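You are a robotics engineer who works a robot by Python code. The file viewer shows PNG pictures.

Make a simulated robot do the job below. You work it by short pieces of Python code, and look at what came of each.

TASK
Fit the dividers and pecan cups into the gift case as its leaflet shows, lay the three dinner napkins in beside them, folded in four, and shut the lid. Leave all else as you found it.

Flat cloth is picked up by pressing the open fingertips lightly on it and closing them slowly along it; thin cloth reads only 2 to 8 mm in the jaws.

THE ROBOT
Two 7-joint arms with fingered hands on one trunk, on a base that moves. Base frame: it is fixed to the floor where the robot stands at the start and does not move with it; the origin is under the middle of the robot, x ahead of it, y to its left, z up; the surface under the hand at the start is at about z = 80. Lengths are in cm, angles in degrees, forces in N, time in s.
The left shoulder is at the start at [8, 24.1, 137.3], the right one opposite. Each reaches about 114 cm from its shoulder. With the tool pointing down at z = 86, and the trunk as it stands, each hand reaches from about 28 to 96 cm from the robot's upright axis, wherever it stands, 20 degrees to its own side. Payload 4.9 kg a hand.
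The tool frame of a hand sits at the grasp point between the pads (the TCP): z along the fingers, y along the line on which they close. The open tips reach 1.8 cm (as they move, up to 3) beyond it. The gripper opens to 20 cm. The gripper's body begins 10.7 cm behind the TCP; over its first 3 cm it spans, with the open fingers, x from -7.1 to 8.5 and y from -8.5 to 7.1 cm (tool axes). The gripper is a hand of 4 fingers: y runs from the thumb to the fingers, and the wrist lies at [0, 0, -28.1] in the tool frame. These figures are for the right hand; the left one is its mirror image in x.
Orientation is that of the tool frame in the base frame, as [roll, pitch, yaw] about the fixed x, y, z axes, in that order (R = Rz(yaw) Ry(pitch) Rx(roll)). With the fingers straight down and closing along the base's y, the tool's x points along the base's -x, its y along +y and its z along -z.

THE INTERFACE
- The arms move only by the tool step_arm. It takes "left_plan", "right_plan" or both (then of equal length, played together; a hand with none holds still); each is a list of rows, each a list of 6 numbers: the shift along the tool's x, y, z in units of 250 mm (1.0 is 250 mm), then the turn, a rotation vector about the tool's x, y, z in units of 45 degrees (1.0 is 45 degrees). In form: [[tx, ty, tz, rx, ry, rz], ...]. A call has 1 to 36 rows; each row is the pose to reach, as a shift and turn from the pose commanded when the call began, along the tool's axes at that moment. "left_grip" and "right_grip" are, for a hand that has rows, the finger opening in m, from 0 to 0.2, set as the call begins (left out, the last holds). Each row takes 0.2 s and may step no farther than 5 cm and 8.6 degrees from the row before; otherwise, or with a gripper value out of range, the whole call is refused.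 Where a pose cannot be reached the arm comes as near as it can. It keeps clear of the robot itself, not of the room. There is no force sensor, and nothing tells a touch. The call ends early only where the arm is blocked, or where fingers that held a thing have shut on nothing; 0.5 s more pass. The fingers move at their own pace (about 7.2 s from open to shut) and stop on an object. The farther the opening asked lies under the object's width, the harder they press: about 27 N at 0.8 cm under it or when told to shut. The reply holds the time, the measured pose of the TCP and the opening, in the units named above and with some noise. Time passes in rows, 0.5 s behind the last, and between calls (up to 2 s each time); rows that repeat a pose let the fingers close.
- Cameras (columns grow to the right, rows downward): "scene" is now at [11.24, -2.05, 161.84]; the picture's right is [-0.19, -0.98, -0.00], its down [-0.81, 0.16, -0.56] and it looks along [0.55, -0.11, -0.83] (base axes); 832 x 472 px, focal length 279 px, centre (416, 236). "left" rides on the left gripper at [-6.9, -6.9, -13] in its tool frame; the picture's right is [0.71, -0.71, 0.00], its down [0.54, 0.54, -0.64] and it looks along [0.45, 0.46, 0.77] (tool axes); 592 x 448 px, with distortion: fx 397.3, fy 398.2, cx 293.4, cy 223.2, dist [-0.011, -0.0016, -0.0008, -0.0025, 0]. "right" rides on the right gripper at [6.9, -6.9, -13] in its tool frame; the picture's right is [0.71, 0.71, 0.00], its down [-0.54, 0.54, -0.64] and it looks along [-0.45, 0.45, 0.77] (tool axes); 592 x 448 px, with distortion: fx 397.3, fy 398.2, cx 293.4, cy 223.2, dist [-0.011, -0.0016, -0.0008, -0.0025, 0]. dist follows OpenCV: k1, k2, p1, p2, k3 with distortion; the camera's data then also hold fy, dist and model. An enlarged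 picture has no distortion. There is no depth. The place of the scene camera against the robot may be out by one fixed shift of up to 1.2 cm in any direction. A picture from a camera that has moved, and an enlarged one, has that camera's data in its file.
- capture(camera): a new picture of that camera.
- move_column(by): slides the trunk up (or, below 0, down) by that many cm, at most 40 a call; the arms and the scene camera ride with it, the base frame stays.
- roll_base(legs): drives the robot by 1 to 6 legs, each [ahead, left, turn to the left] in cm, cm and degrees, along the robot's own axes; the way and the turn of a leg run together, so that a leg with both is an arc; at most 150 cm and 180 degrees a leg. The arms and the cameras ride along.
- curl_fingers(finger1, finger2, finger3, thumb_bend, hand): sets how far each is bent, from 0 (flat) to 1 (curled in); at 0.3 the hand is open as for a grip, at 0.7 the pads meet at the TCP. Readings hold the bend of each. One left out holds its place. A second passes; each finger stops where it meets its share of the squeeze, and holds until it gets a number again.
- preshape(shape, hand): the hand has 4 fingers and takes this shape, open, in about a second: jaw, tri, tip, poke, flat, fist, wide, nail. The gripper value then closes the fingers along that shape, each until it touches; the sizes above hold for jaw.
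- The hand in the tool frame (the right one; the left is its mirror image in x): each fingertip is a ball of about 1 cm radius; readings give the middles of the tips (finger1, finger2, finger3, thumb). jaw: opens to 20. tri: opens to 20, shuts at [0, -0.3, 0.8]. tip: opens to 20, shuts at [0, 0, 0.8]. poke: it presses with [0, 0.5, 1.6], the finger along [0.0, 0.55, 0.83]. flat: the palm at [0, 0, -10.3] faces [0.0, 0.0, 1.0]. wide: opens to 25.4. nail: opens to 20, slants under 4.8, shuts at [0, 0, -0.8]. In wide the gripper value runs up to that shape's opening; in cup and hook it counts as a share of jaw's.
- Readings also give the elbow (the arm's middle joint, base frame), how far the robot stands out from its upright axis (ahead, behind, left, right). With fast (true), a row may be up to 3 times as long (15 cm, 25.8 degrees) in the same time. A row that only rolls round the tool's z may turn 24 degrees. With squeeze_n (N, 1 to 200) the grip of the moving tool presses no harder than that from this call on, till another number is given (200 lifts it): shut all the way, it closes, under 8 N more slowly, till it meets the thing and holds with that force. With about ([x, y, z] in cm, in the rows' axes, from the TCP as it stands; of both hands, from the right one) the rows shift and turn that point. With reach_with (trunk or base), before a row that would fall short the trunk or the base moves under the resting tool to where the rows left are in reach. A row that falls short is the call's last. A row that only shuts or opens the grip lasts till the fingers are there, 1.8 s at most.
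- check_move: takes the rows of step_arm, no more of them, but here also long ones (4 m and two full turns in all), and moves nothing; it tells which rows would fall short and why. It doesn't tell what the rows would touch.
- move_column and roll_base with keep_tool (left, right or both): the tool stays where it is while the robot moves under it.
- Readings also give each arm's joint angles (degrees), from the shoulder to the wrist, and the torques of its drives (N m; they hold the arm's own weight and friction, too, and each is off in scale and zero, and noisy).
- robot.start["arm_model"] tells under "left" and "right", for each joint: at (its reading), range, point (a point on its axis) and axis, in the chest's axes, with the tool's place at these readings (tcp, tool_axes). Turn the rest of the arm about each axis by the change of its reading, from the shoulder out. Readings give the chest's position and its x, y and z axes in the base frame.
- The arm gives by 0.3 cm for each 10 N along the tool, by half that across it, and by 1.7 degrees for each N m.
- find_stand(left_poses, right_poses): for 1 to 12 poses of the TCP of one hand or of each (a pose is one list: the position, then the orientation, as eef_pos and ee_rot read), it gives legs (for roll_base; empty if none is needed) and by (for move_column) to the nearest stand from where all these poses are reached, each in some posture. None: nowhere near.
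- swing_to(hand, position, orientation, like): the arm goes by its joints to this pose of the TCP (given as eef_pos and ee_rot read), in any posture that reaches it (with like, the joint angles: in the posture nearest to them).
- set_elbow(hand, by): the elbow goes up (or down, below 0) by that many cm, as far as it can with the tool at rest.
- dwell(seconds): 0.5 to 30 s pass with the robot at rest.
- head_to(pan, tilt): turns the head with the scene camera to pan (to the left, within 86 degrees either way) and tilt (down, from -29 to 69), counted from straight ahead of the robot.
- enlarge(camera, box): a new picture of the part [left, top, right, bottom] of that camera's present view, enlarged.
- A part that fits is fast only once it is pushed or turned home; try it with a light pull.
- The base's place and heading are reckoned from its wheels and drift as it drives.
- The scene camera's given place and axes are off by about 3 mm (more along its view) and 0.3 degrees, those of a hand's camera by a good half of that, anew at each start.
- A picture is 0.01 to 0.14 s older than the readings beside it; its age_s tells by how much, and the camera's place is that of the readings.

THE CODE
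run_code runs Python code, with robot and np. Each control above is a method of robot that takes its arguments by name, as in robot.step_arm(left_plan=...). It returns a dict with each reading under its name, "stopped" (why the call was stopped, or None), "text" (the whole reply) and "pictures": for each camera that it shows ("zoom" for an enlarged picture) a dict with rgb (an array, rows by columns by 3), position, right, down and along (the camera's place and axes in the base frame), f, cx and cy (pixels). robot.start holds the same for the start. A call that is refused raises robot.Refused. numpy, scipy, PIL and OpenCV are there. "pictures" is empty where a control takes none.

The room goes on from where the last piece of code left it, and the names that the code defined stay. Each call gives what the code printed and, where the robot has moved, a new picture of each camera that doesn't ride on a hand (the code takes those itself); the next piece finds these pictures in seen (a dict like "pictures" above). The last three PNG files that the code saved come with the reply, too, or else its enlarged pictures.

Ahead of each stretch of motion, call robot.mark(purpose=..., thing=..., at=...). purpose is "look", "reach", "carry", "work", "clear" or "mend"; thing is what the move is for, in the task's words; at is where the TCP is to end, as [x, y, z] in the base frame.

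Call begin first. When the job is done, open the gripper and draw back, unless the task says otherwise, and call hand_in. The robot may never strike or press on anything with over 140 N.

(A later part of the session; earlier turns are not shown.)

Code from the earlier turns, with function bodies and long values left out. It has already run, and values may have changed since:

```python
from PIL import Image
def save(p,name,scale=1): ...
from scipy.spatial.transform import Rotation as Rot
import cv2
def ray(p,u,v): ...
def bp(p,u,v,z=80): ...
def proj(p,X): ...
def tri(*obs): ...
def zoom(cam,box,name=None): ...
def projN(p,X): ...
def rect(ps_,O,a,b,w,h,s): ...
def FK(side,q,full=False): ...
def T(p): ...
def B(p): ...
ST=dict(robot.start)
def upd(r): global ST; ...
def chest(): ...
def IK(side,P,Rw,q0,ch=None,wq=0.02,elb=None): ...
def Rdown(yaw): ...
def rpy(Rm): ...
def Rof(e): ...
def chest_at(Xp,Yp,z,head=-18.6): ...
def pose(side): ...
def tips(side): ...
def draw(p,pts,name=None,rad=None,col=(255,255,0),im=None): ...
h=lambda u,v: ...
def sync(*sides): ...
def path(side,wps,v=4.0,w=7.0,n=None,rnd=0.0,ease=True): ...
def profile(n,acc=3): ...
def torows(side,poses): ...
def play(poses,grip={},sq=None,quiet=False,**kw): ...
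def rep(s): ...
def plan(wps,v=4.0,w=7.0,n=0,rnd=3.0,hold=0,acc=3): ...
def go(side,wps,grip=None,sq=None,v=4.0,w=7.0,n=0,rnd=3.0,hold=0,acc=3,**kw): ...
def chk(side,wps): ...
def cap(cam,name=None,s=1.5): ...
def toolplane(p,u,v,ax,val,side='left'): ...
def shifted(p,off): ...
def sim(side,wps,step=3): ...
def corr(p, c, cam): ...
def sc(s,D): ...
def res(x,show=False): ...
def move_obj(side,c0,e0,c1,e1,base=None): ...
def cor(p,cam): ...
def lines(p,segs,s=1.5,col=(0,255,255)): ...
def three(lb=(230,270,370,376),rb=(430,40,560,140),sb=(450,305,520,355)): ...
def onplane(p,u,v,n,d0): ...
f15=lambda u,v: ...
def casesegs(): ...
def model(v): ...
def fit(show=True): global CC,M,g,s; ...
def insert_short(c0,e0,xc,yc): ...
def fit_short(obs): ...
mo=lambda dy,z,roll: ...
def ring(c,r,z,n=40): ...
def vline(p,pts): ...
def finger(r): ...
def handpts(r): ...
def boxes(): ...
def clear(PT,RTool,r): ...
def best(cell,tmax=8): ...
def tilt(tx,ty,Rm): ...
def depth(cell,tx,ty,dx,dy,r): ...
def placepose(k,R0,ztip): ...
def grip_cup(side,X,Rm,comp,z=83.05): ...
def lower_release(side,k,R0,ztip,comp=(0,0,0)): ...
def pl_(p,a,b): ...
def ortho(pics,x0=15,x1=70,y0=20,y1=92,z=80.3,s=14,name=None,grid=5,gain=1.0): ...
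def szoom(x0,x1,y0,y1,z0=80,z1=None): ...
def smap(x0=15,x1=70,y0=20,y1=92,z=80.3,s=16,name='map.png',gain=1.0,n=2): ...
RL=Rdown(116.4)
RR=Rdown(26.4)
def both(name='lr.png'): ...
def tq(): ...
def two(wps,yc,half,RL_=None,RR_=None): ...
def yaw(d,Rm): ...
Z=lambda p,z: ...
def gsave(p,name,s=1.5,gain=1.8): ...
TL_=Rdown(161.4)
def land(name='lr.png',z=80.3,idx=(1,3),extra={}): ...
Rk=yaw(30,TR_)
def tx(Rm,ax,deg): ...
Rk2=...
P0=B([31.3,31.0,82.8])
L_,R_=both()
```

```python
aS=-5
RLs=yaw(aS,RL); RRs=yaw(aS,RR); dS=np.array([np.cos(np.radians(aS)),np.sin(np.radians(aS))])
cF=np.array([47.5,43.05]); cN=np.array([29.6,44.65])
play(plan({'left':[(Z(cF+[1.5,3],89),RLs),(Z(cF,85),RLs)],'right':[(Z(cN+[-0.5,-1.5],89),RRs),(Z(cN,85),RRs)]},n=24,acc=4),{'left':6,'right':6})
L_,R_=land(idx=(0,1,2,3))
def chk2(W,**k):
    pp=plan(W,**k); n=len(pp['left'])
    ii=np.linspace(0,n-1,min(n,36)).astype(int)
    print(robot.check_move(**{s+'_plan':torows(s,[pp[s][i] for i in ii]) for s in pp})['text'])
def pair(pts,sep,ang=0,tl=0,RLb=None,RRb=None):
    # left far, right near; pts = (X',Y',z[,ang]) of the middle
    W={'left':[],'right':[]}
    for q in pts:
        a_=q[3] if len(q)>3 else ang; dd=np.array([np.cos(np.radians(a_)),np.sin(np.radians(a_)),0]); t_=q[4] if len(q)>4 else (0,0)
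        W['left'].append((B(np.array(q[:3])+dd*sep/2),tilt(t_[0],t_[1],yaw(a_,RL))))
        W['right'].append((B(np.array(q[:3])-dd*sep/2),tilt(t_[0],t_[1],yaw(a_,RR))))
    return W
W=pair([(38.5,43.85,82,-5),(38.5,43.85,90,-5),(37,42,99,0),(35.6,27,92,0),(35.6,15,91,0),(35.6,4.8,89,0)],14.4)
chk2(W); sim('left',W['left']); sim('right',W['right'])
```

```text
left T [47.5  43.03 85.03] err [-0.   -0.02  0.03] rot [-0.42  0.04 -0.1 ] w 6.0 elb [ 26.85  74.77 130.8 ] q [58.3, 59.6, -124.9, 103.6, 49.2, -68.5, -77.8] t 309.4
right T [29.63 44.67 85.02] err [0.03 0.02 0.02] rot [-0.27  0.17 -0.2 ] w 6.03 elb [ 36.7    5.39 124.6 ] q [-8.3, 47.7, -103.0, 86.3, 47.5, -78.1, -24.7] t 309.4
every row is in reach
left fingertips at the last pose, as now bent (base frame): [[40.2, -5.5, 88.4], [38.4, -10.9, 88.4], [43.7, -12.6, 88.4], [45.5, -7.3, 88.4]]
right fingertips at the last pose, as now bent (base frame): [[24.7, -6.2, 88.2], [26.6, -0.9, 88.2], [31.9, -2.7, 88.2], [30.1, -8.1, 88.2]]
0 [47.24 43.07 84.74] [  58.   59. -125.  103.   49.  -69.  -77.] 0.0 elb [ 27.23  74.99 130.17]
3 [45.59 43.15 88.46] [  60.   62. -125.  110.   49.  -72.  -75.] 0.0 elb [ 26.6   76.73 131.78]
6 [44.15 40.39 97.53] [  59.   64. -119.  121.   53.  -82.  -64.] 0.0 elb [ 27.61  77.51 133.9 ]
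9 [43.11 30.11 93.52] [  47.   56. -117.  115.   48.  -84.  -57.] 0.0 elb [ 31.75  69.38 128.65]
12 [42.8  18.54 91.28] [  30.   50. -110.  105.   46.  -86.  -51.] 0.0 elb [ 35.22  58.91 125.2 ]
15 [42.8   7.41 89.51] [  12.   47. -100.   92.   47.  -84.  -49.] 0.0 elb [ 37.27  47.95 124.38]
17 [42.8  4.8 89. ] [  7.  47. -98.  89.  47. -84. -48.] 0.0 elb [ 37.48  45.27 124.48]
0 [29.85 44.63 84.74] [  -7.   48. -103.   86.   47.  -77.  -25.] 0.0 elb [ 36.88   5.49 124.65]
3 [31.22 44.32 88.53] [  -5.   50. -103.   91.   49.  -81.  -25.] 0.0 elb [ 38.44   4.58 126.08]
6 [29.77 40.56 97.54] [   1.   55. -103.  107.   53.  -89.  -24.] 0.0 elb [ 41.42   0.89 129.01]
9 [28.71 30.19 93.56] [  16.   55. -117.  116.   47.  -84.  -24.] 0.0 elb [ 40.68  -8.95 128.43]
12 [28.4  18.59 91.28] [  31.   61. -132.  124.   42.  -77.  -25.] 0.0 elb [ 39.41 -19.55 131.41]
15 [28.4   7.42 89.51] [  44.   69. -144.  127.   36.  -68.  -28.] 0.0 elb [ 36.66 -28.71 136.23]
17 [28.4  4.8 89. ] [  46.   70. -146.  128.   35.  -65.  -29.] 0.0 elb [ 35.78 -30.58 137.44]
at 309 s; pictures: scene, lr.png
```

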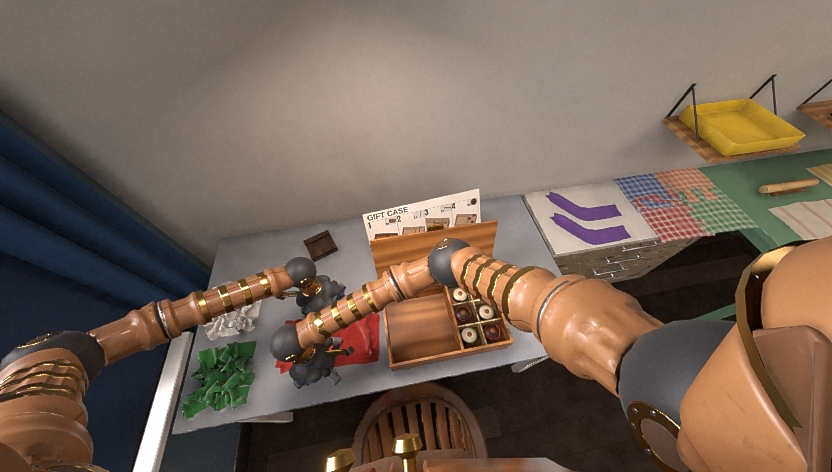

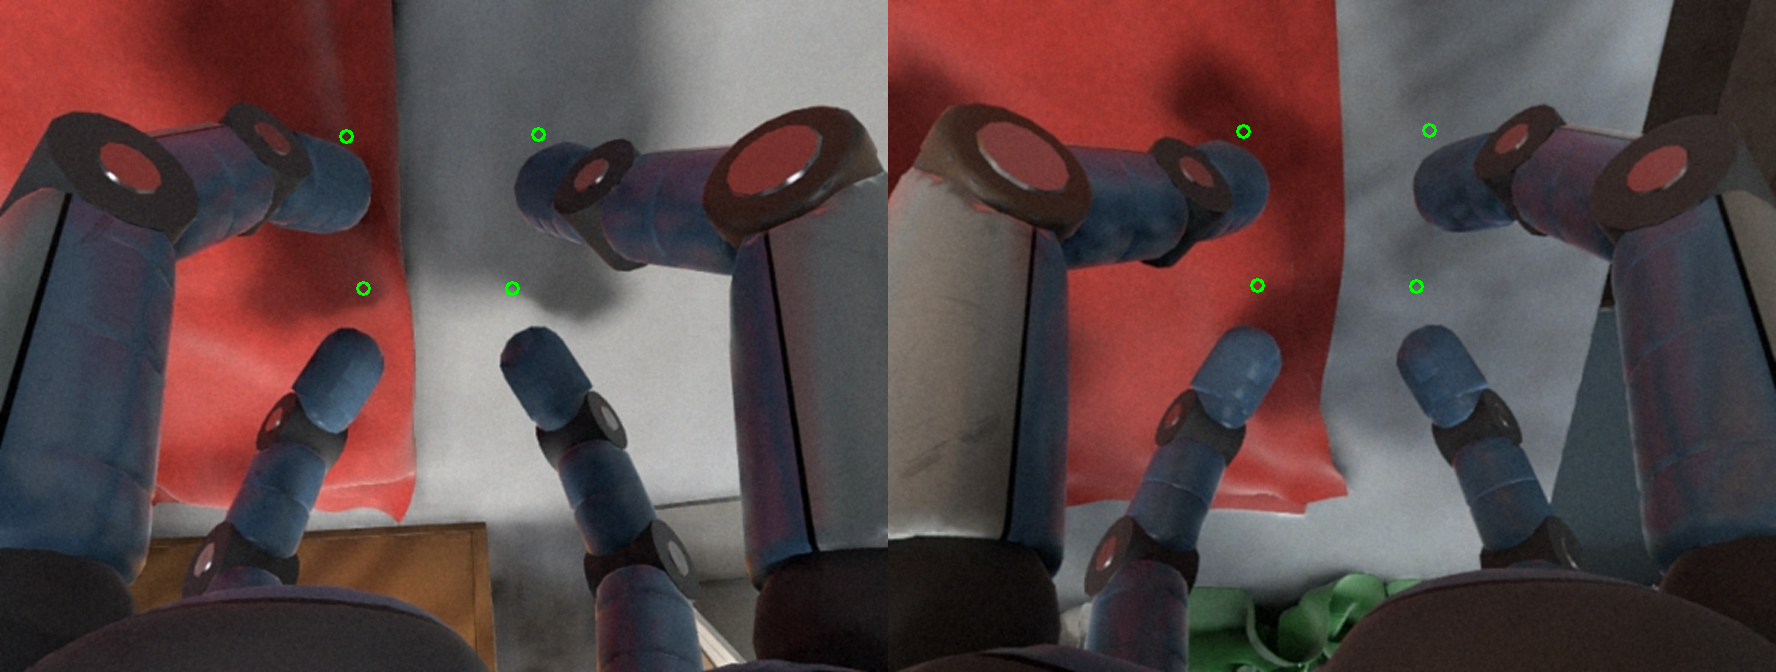

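```python
play(plan({'left':[(Z(cF,81.75),RLs)],'right':[(Z(cN,81.75),RRs)]},v=1.1,acc=2))
pl=[];pr=[]
for i in range(10):
    f_=min(1,(i+1)/9)
    pl.append((Z(cF-dS*1.77*f_,81.8),RLs)); pr.append((Z(cN+dS*1.77*f_,81.8),RRs))
play({'left':pl,'right':pr},{'left':1.0,'right':1.0},sq=14)
L_,R_=both('lr0.png')
robot.mark(purpose='work',thing='red napkin',at=list(B([44,43,99])))
mid=(cF+cN)/2
play(plan(pair([(mid[0],mid[1],86,-5)],14.4),v=1.2,acc=2))
L_,R_=both()
```

```text
left T [47.51 43.04 81.95] err [ 0.01 -0.01  0.2 ] rot [-0.28  0.02 -0.1 ] w 6.0 elb [ 26.83  73.6  129.4 ] q [57.3, 57.5, -126.0, 99.2, 48.2, -66.0, -79.0] t 310.8
right T [29.6 44.7 82. ] err [-0.    0.05  0.25] rot [-0.15 -0.13 -0.2 ] w 6.06 elb [ 35.84   6.05 124.  ] q [-9.7, 46.5, -103.8, 82.1, 46.7, -74.7, -25.6] t 310.8
left T [45.8  43.16 82.  ] err [ 0.07 -0.04  0.2 ] rot [-0.37 -0.18 -0.2 ] w 0.99 elb [ 25.84  74.33 129.4 ] q [59.2, 57.7, -127.9, 101.7, 46.4, -66.1, -77.4] t 313.3
right T [31.34 44.52 81.86] err [-0.03  0.02  0.06] rot [-0.27  0.17 -0.2 ] w 1.44 elb [ 36.16   5.73 124.2 ] q [-9.2, 46.9, -103.2, 80.6, 47.7, -74.1, -27.8] t 313.3
left T [45.72 43.18 86.1 ] err [-0.01 -0.05  0.1 ] rot [-0.23 -0.19 -0.1 ] w 0.87 elb [ 26.09  75.78 131.2 ] q [60.1, 60.5, -126.4, 107.5, 48.0, -69.6, -75.7] t 314.9
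right T [31.35 44.45 86.06] err [-0.03 -0.03  0.06] rot [-0.21  0.09 -0.2 ] w 1.44 elb [ 37.71   4.88 125.5 ] q [-7.3, 49.3, -103.0, 86.8, 48.9, -78.2, -25.6] t 314.9
at 315 s; pictures: scene, lr0.png, lr.png
```

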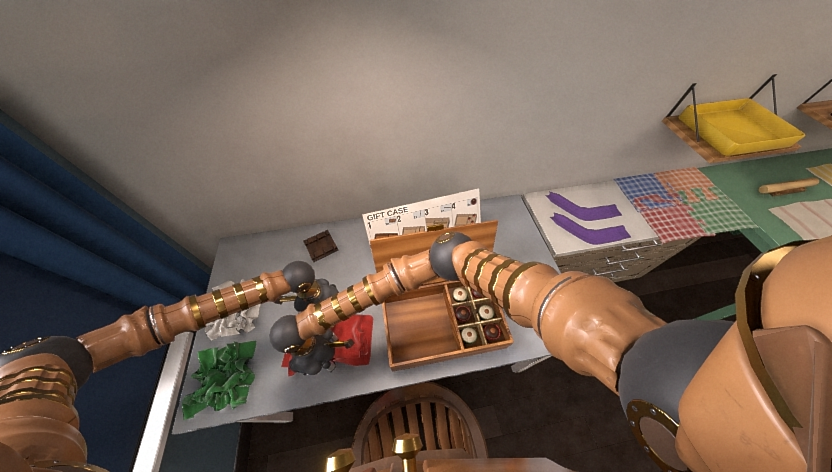

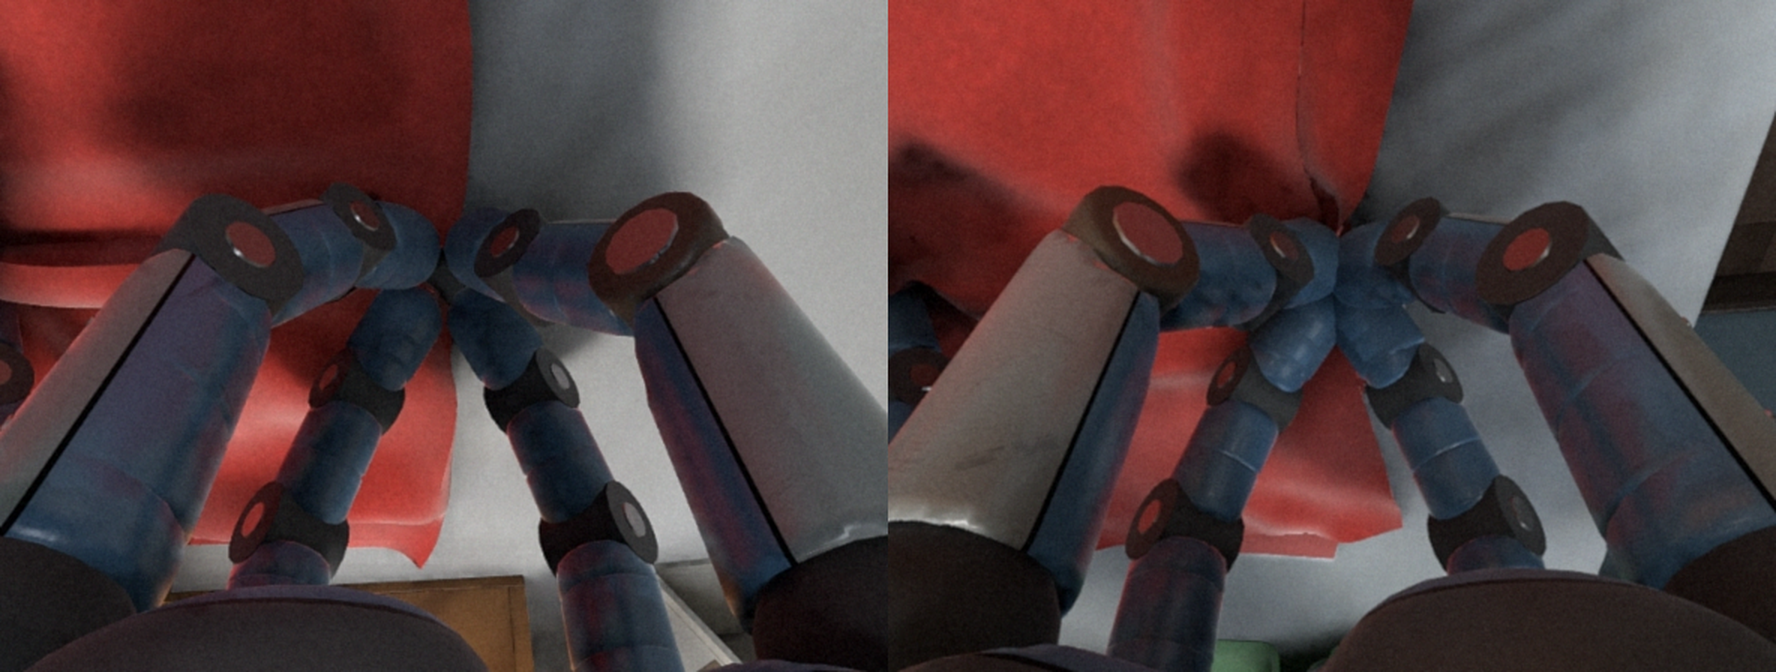

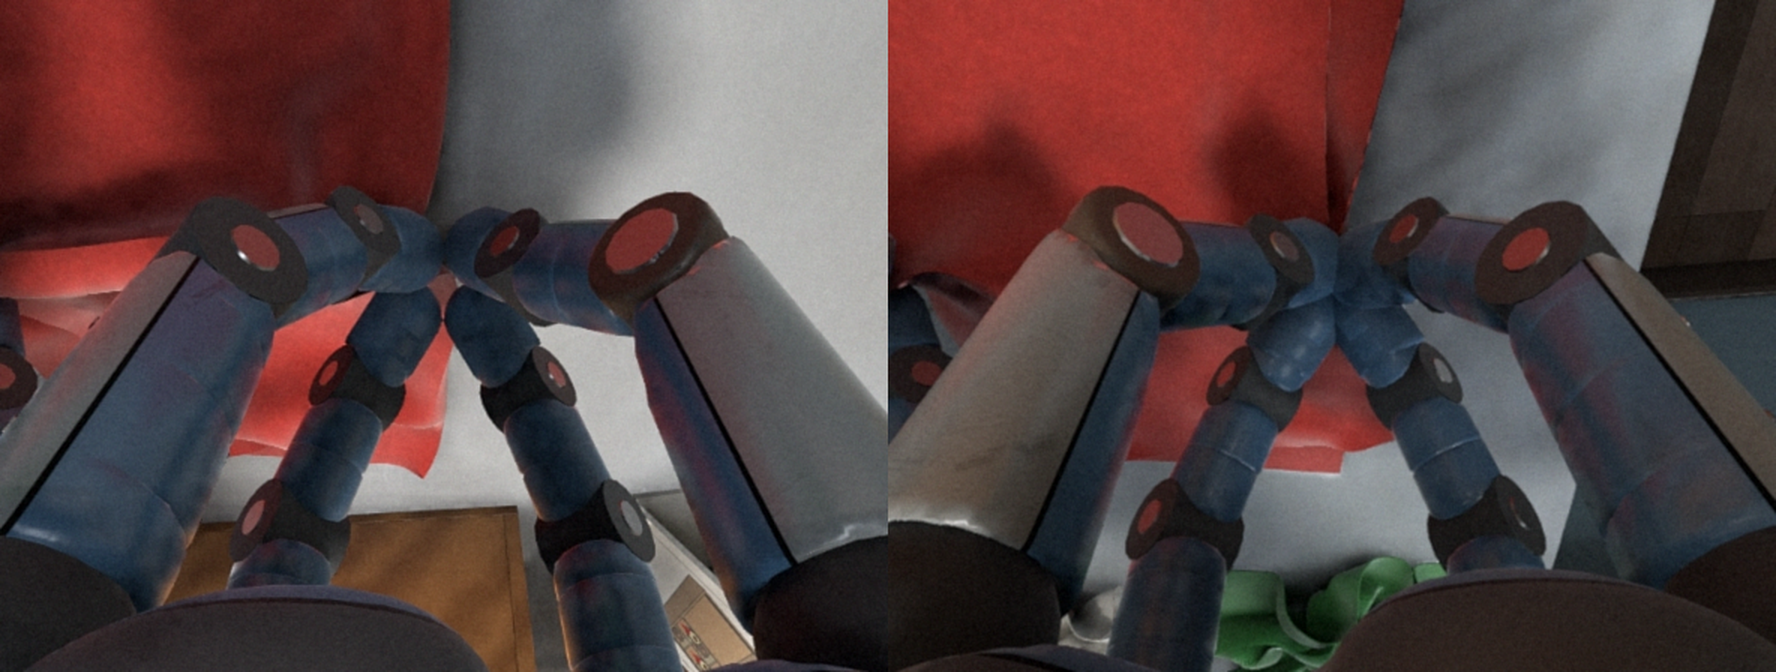

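```python
print(ST['right_fingertips'],ST['left_fingertips'])
play(plan(pair([(38.2,43.7,92,-4),(36.5,41.5,99.5,0)],14.4),v=2.0,acc=2))
L_,R_=both()
p=szoom(25,50,28,56,80,103); Image.fromarray(p['rgb']).save('z.png')
```

```text
[[0.95, -0.14, 0.35], [-0.17, 0.9, 0.48], [-1.17, -0.06, 0.5], [0.01, -1.24, 0.5]] [[-1.41, -0.03, 0.86], [0.0, 1.31, 0.79], [1.52, 0.0, 0.81], [0.06, -1.48, 0.78]]
left T [43.67 41.57 99.57] err [-0.03  0.07  0.07] rot [-0.5  -0.35 -0.1 ] w 0.96 elb [ 26.4   78.63 135.9 ] q [62.1, 66.7, -118.8, 124.8, 54.0, -81.5, -64.4] t 317.5
right T [29.33 41.52 99.51] err [0.03 0.02 0.01] rot [-0.   -0.14 -0.1 ] w 1.44 elb [ 41.8    1.83 129.8 ] q [-1.7, 56.1, -101.4, 107.2, 54.1, -90.5, -22.0] t 317.5
at 319 s; pictures: scene, lr.png, z.png
```

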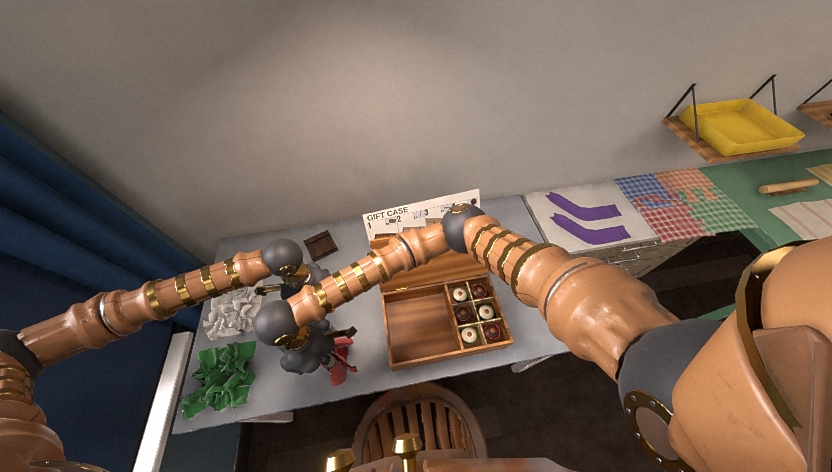

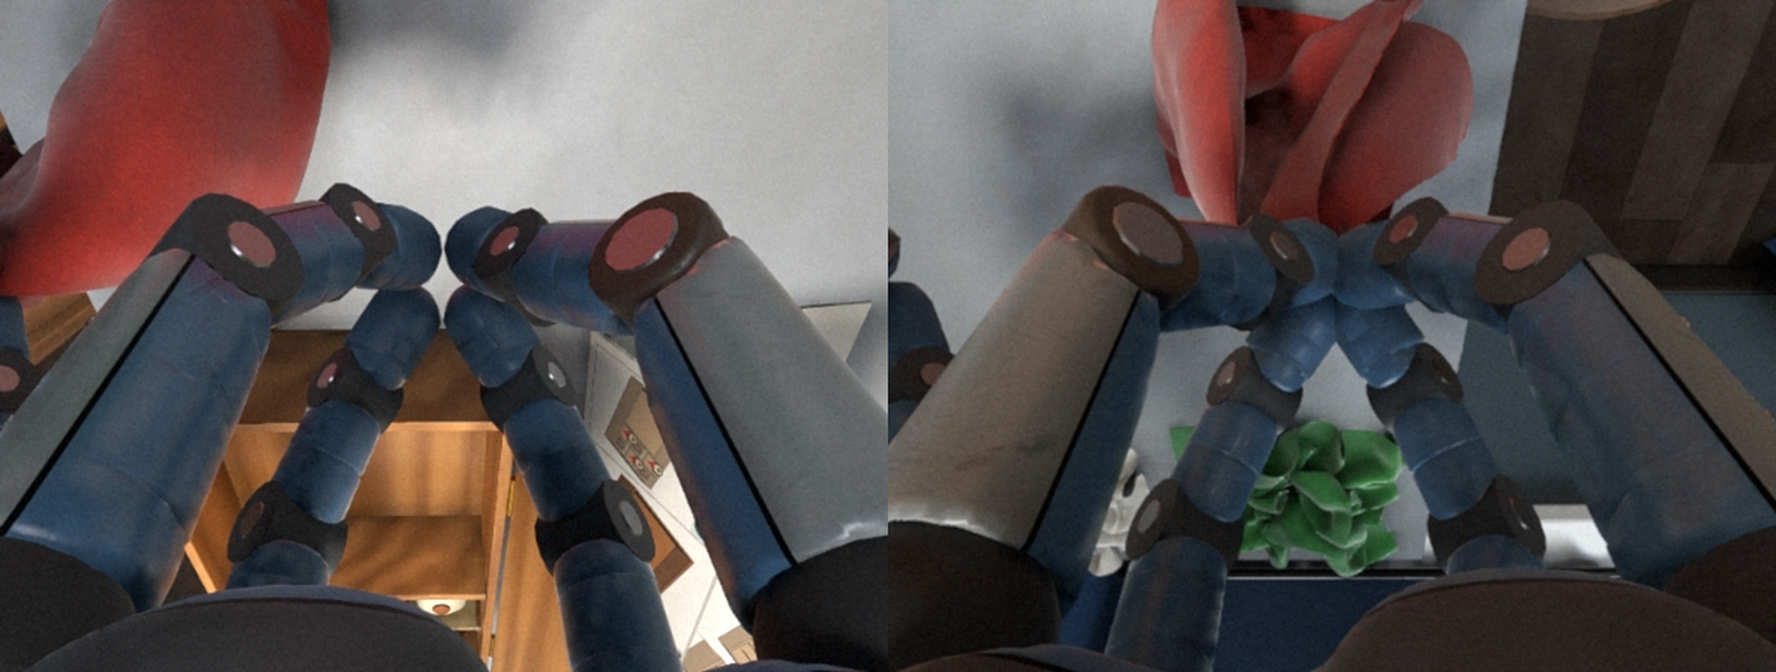

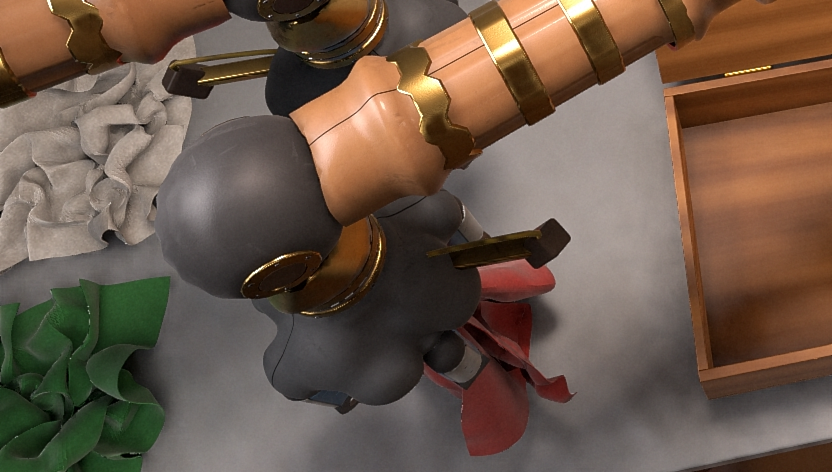

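```python
robot.mark(purpose='mend',thing='red napkin',at=list(B([24.5,42.5,86])))
W={'right':[(B([26.5,42,94]),RR),(B([24.0,42.5,86]),RR)],'left':[(B([45,45,96]),RL),(B([44,46,93]),RL)]}
play(plan(W,v=1.8,acc=2),{'left':6})
L_,R_=both()
p=szoom(20,48,28,58,80,86); Image.fromarray(p['rgb']).save('z.png')
ortho([L_],15,55,24,64,80.8,18,'m2.png',gain=1.3);
```

```text
right T [24.02 42.55 86.03] err [0.02 0.05 0.03] rot [ 0.07 -0.07 -0.1 ] w 1.44 elb [ 36.61   4.09 124.2 ] q [-6.3, 47.2, -108.0, 94.7, 44.8, -80.1, -21.9] t 321.5
left T [44.03 45.99 93.05] err [ 0.03 -0.01  0.05] rot [-0.5  -0.35 -0.1 ] w 5.91 elb [ 23.42  79.63 134.8 ] q [66.2, 65.6, -124.7, 117.7, 50.6, -74.0, -71.0] t 321.5
at 322 s; pictures: scene, lr.png, z.png, m2.png
```

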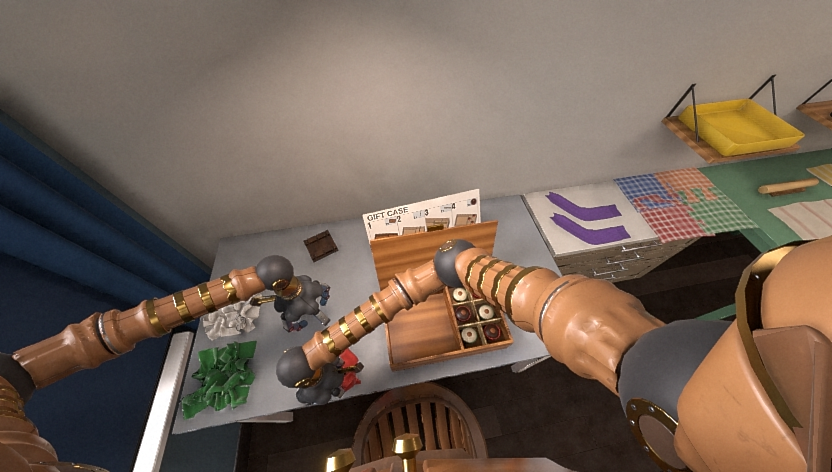

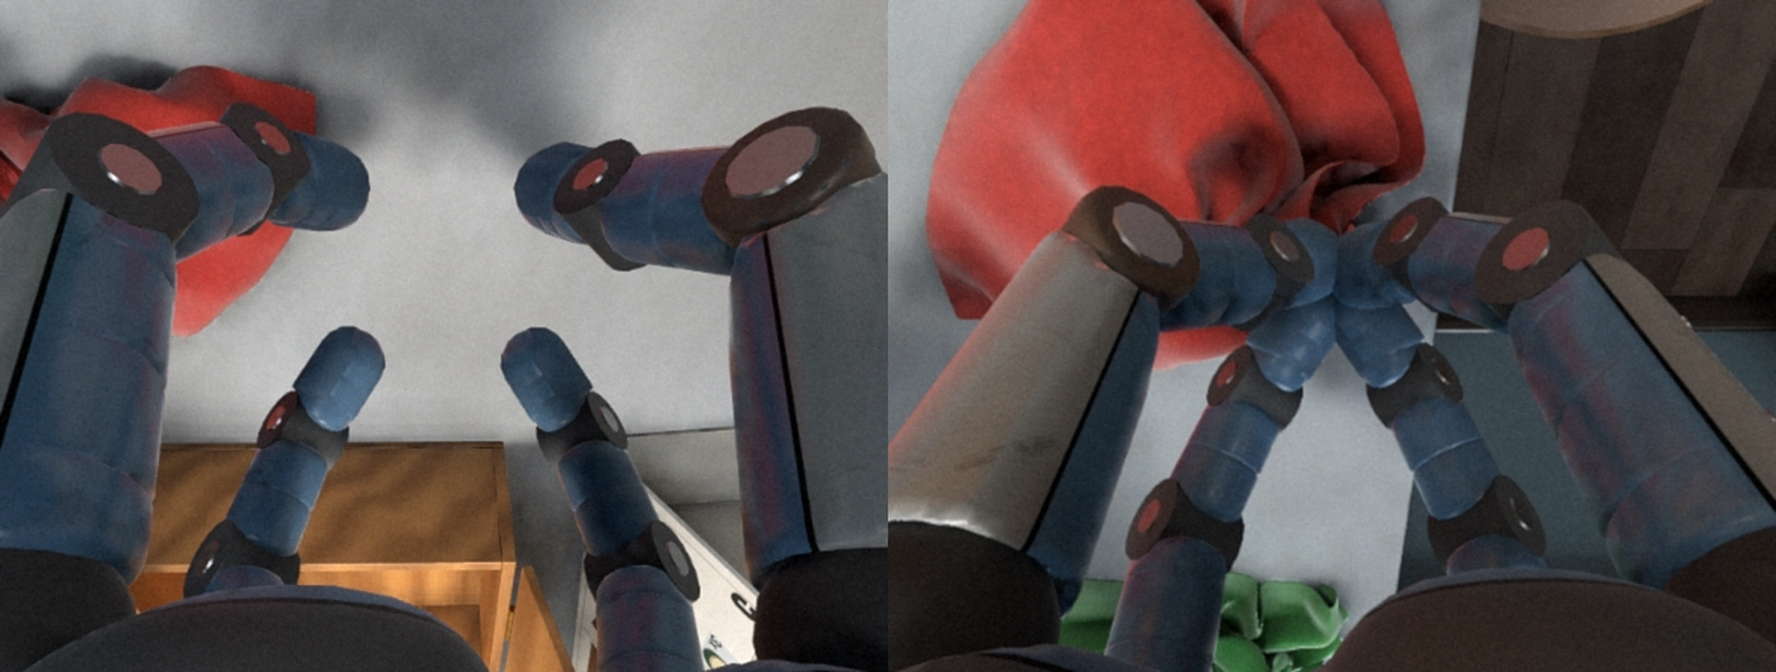

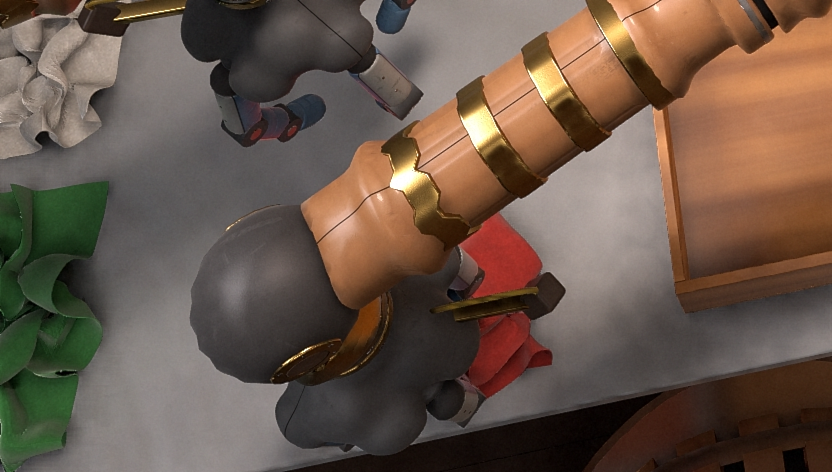

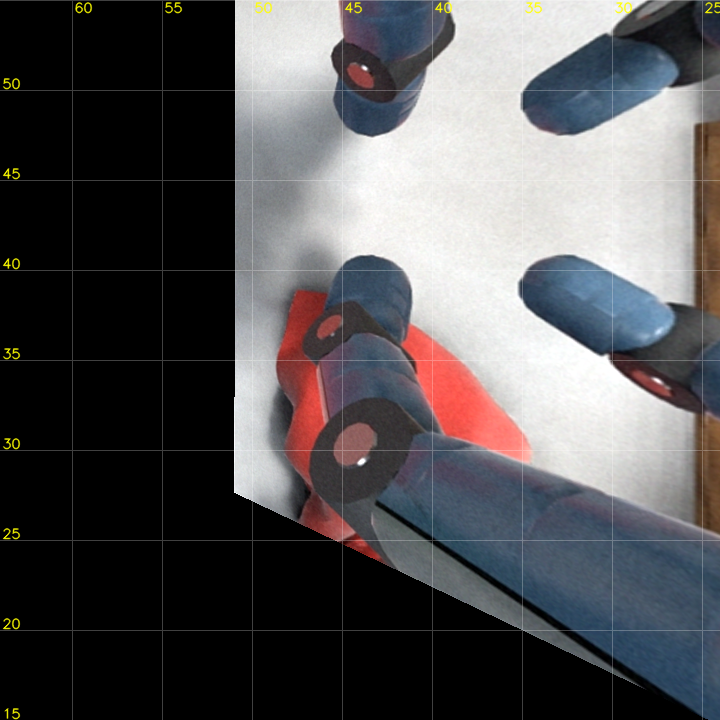

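```python
L0=L_
go('left',[(B([39.8,49.5,89]),RL)],v=2.0,acc=2)
L_,R_=both()
pz=zoom('left',[130,60,400,265],'z.png')
ortho([L_],22,48,30,56,81.3,28,'m2.png',gain=1.3);
```

```text
left T [39.84 49.51 88.96] err [ 0.04  0.01 -0.04] rot [-0.5  -0.35 -0.1 ] w 5.91 elb [ 19.25  81.39 134.5 ] q [72.3, 65.6, -132.2, 117.5, 45.8, -68.8, -72.6] t 323.2
at 323 s; pictures: scene, lr.png, z.png, m2.png
```

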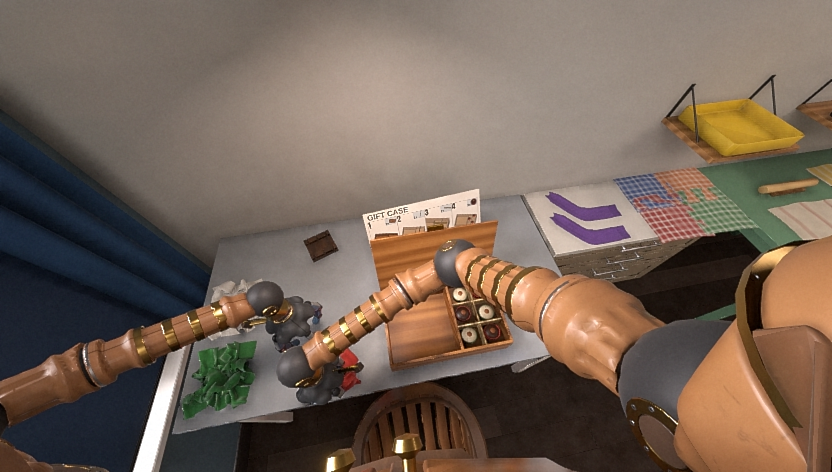

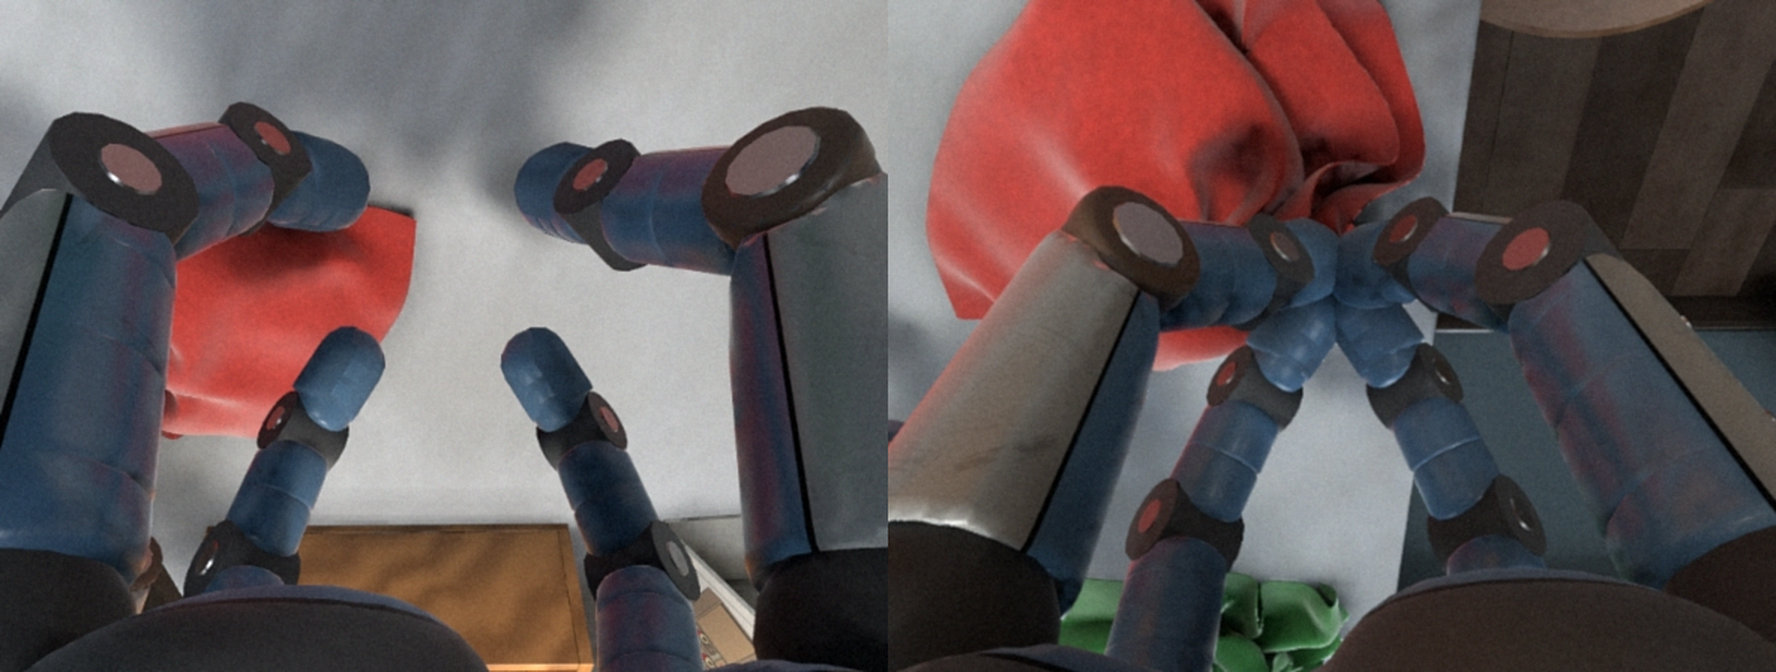

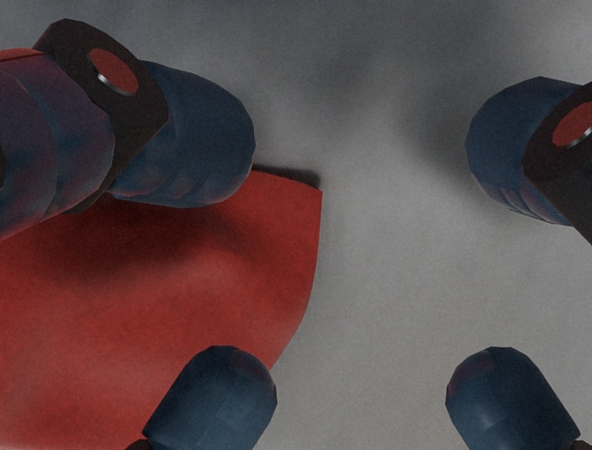

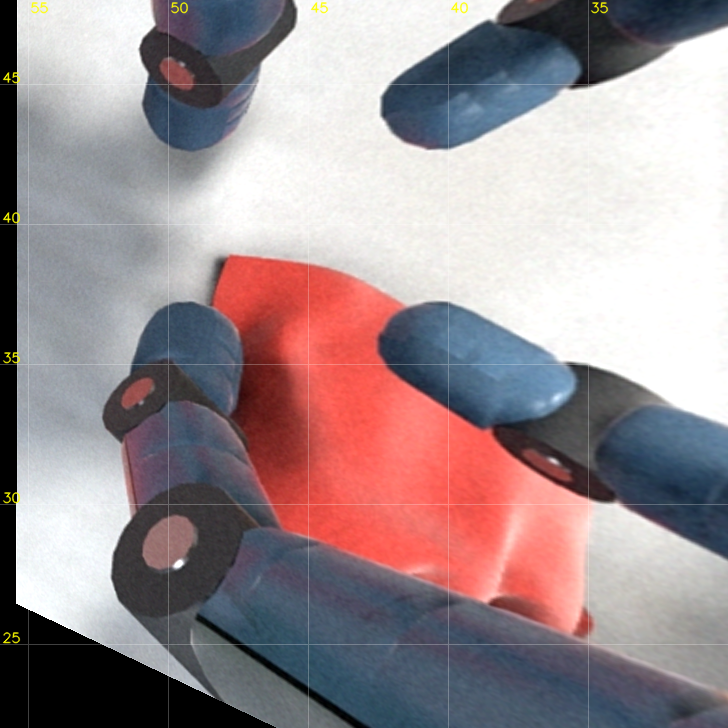

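```python
Rt=tilt(0,-30,RR); print(T(Rt[:,2]))
W={'right':[(B([27,43,95]),tilt(0,-15,RR)),(B([32,44,106]),Rt)],'left':[(B([45,52,96]),RL),(B([48,52,103]),RL)]}
chk2(W); sim('right',W['right'])
play(plan(W,v=2.5,acc=2))
L_,R_=both()
p=szoom(24,48,32,56,84,106); Image.fromarray(p['rgb']).save('z.png')
```

```text
[ 0.5   0.   -0.87]
every row is in reach
left fingertips at the last pose, as now bent (base frame): [[60.3, 37.6, 102.1], [58.6, 32.3, 102.3], [63.8, 30.4, 102.3], [65.6, 35.7, 102.3]]
right fingertips at the last pose, as now bent (base frame): [[43.9, 30.9, 105.4], [44.4, 32.2, 105.3], [45.5, 32.0, 106.1], [45.0, 30.4, 106.0]]
0 [24.19 42.53 86.57] [  -6.   48. -108.   96.   44.  -81.  -22.] 0.0 elb [ 36.87   4.45 124.54]
3 [26.94 43.   94.5 ] [  -9.   53. -108.  105.   38.  -93.  -13.] 0.0 elb [ 39.22   6.72 127.8 ]
6 [ 31.01  43.8  103.82] [ -13.   60. -105.  111.   35. -105.   -8.] 0.0 elb [ 41.59   9.68 132.33]
8 [ 32.  44. 106.] [ -13.   62. -104.  112.   35. -108.   -8.] 0.0 elb [ 42.07  10.38 133.5 ]
right T [ 32.09  43.99 106.1 ] err [ 0.09 -0.01  0.1 ] rot [-0.01  0.14 -0.17] w 1.44 elb [ 43.16  11.57 136.7 ] q [-15.7, 66.8, -107.1, 112.2, 39.9, -104.8, -2.9] t 325.8
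left T [ 48.02  52.04 103.04] err [0.02 0.04 0.04] rot [-0.5  -0.35 -0.1 ] w 5.91 elb [ 22.97  83.49 142.8 ] q [69.1, 75.9, -115.7, 121.2, 63.7, -75.9, -77.3] t 325.8
at 327 s; pictures: scene, lr.png, z.png
```

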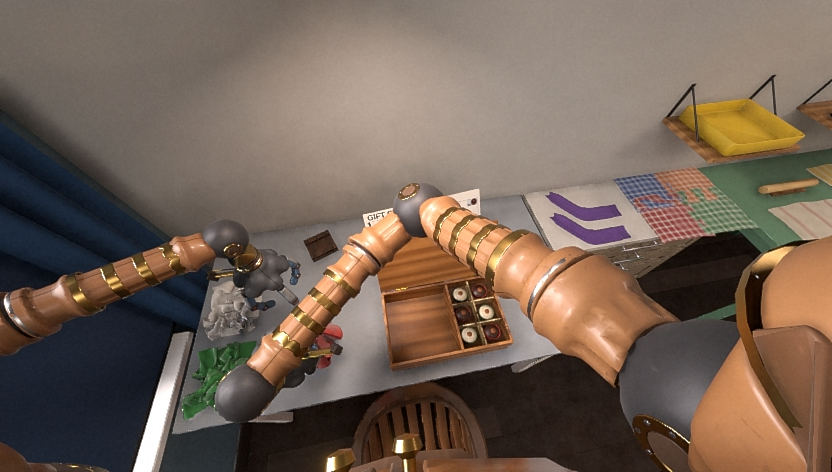

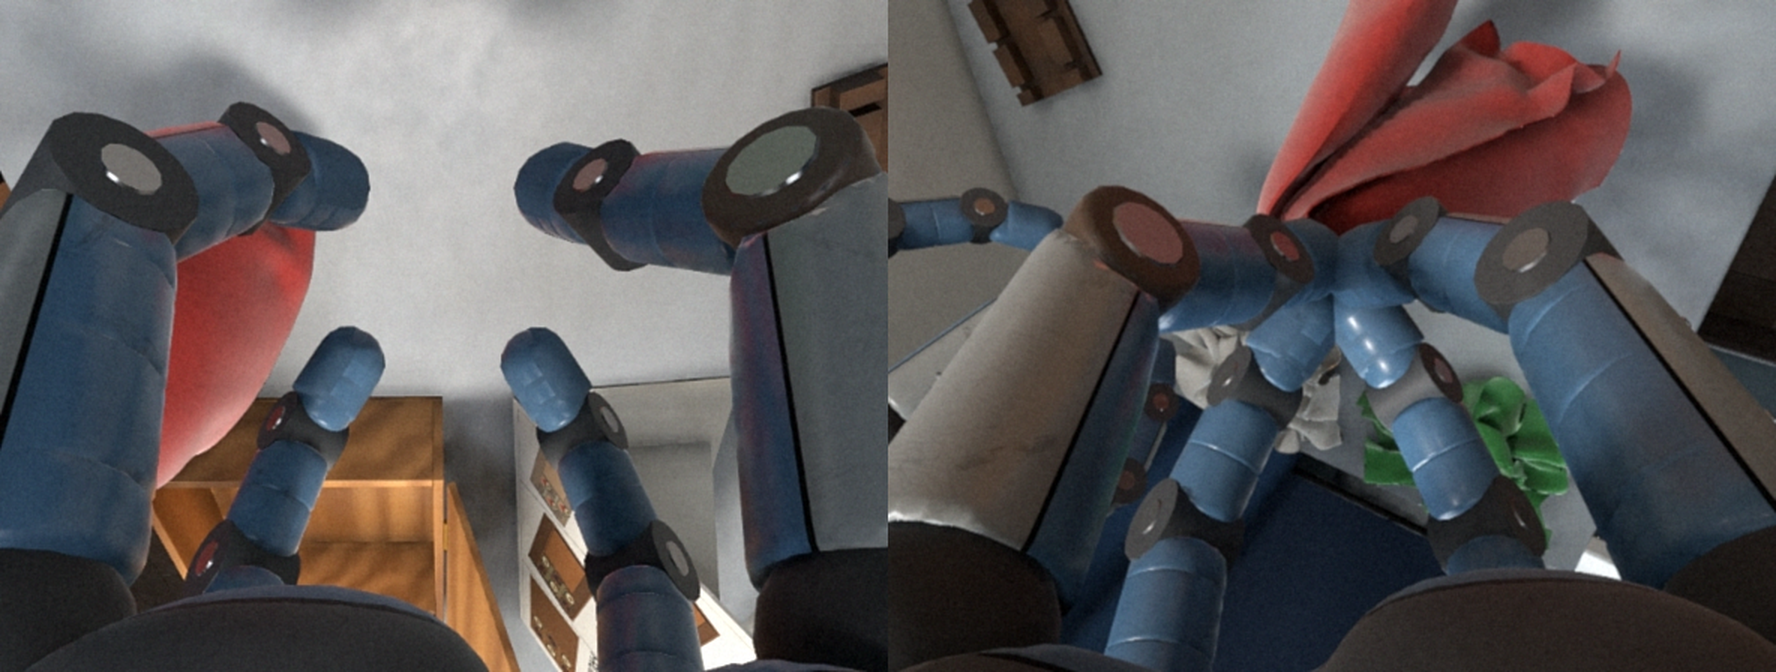

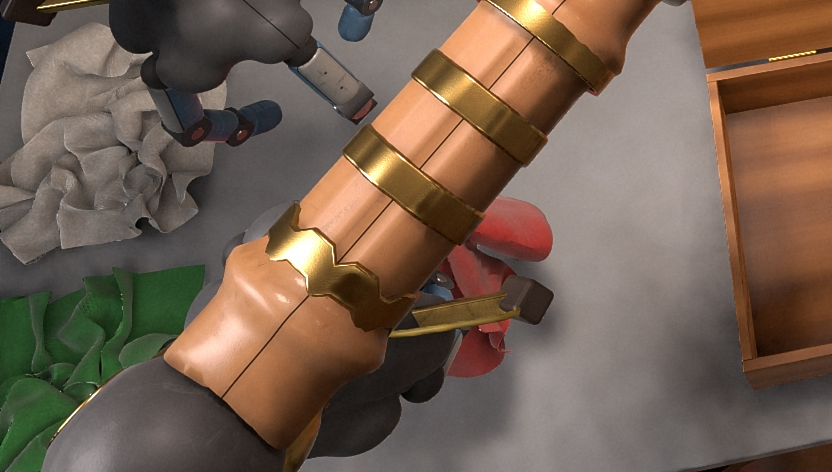

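```python
Rt2=tilt(0,-30,yaw(90,RR))
W={'right':[(B([30,44,106]),Rt2)],'left':[(B([47,54,102]),RL)]}
chk2(W); sim('right',W['right'])
play(plan(W,v=2.5,w=7,acc=3))
L_,R_=both()
ps=szoom(28,50,34,56,84,104); Image.fromarray(ps['rgb']).save('z.png')
```

```text
every row is in reach
left fingertips at the last pose, as now bent (base frame): [[60.0, 39.8, 101.1], [58.3, 34.5, 101.2], [63.5, 32.6, 101.3], [65.3, 37.9, 101.2]]
right fingertips at the last pose, as now bent (base frame): [[43.1, 31.3, 106.0], [42.0, 31.7, 105.2], [42.2, 33.1, 105.2], [43.7, 32.6, 106.0]]
0 [ 31.97  44.   106.  ] [ -15.   67. -108.  113.   40. -104.   -4.] 0.0 elb [ 43.48  11.99 136.95]
3 [ 31.62  44.   106.  ] [ -17.   71. -110.  113.   43. -102.  -16.] 0.0 elb [ 44.05  13.38 139.43]
6 [ 31.15  44.   106.  ] [ -19.   75. -113.  113.   47.  -98.  -33.] 0.0 elb [ 44.39  15.22 142.51]
9 [ 30.69  44.   106.  ] [ -22.   79. -116.  113.   50.  -95.  -50.] 0.0 elb [ 44.36  17.07 145.42]
12 [ 30.23  44.   106.  ] [ -24.   83. -119.  113.   53.  -91.  -67.] 0.0 elb [ 44.    18.9  148.13]
15 [ 30.  44. 106.] [ -25.   85. -121.  113.   55.  -90.  -76.] 0.0 elb [ 43.71  19.79 149.41]
right T [ 30.05  44.02 106.04] err [0.05 0.02 0.04] rot [ 0.01  0.14 -0.23] w 1.44 elb [ 43.46  19.16 149.1 ] q [-25.6, 84.4, -120.0, 112.9, 55.0, -90.4, -76.3] t 331.1
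left T [ 47.04  54.03 102.  ] err [0.04 0.03 0.  ] rot [-0.5  -0.35 -0.1 ] w 5.91 elb [ 21.1   84.34 142.8 ] q [71.8, 76.0, -117.4, 121.1, 62.8, -74.5, -79.3] t 331.1
at 332 s; pictures: scene, lr.png, z.png
```

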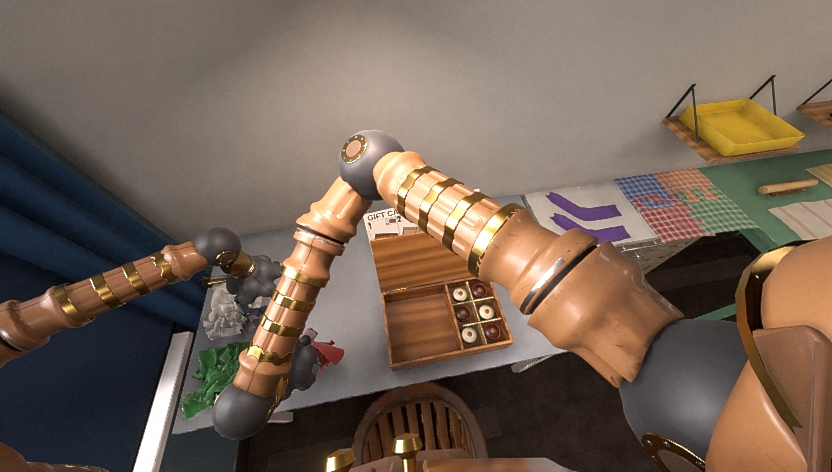

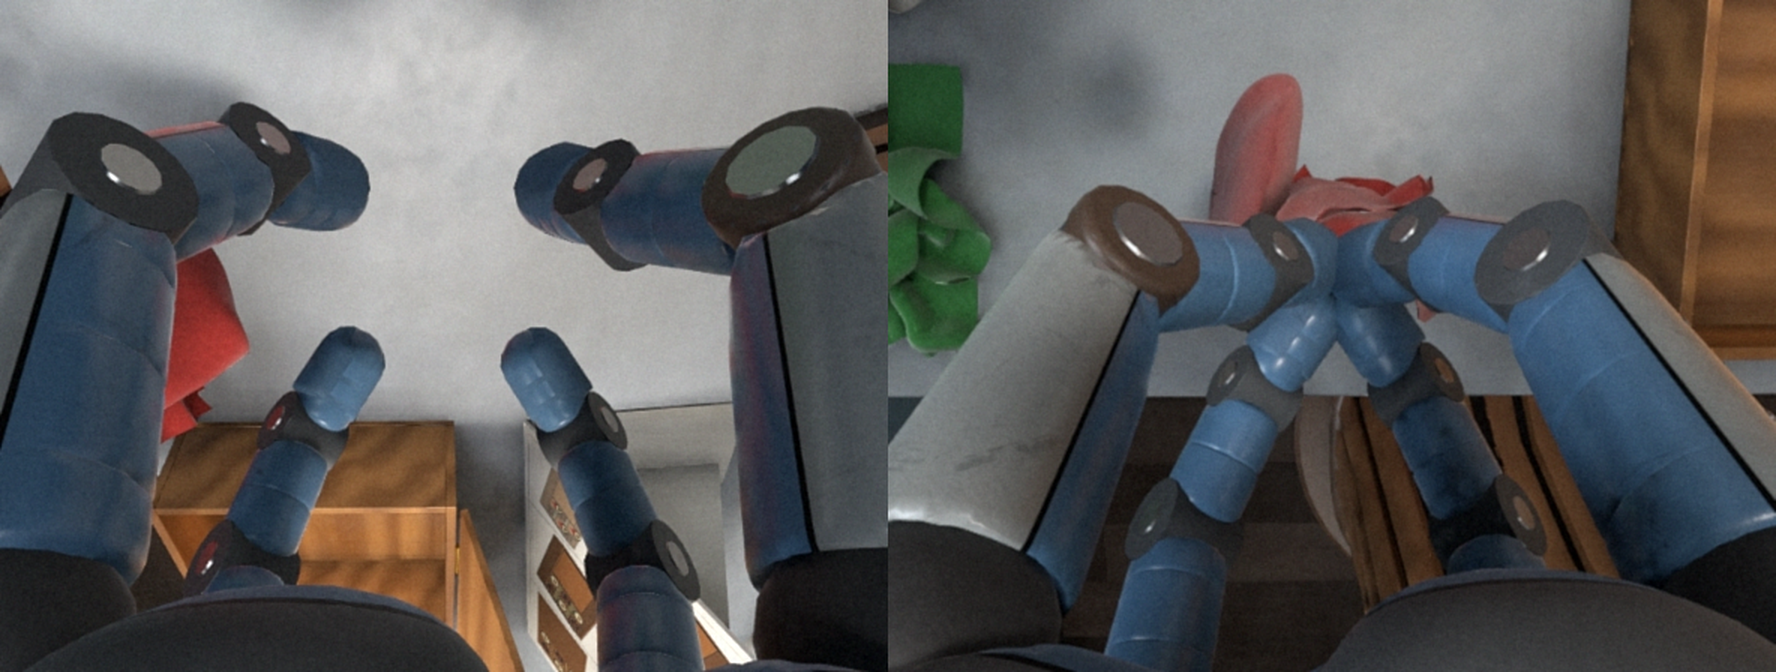

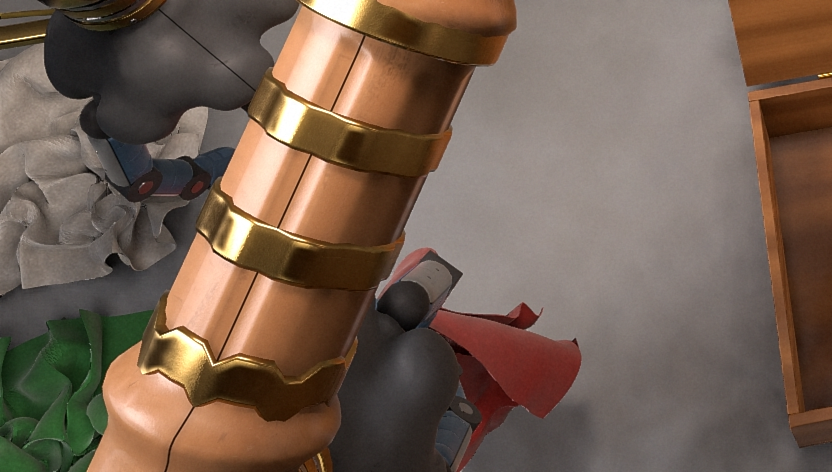

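```python
X,e=tri((L_,*f15(248,348)),(R_,*f15(1283-888,74))); print(T(X),e, np.linalg.norm(X-pose('right')[0]))
X2,e=tri((L_,*f15(248,348)),(ps,425,248)); print(T(X2),e)
X3,e=tri((R_,*f15(1283-888,74)),(ps,425,248)); print(T(X3),e)
a1=zoom('left',[90,150,210,310]); a2=zoom('right',[190,30,390,180])
Image.fromarray(np.hstack([cv2.resize(a1['rgb'],(int(a1['rgb'].shape[1]*600/a1['rgb'].shape[0]),600)),cv2.resize(a2['rgb'],(800,600))])).save('z.png')
```

```text
[38.45 46.18 94.83] [0.02, 0.02] 14.179827374966269
[38.52 46.34 95.  ] [0.03, 0.03]
[38.22 46.13 95.74] [0.01, 0.01]
at 332 s; pictures: z.png
```

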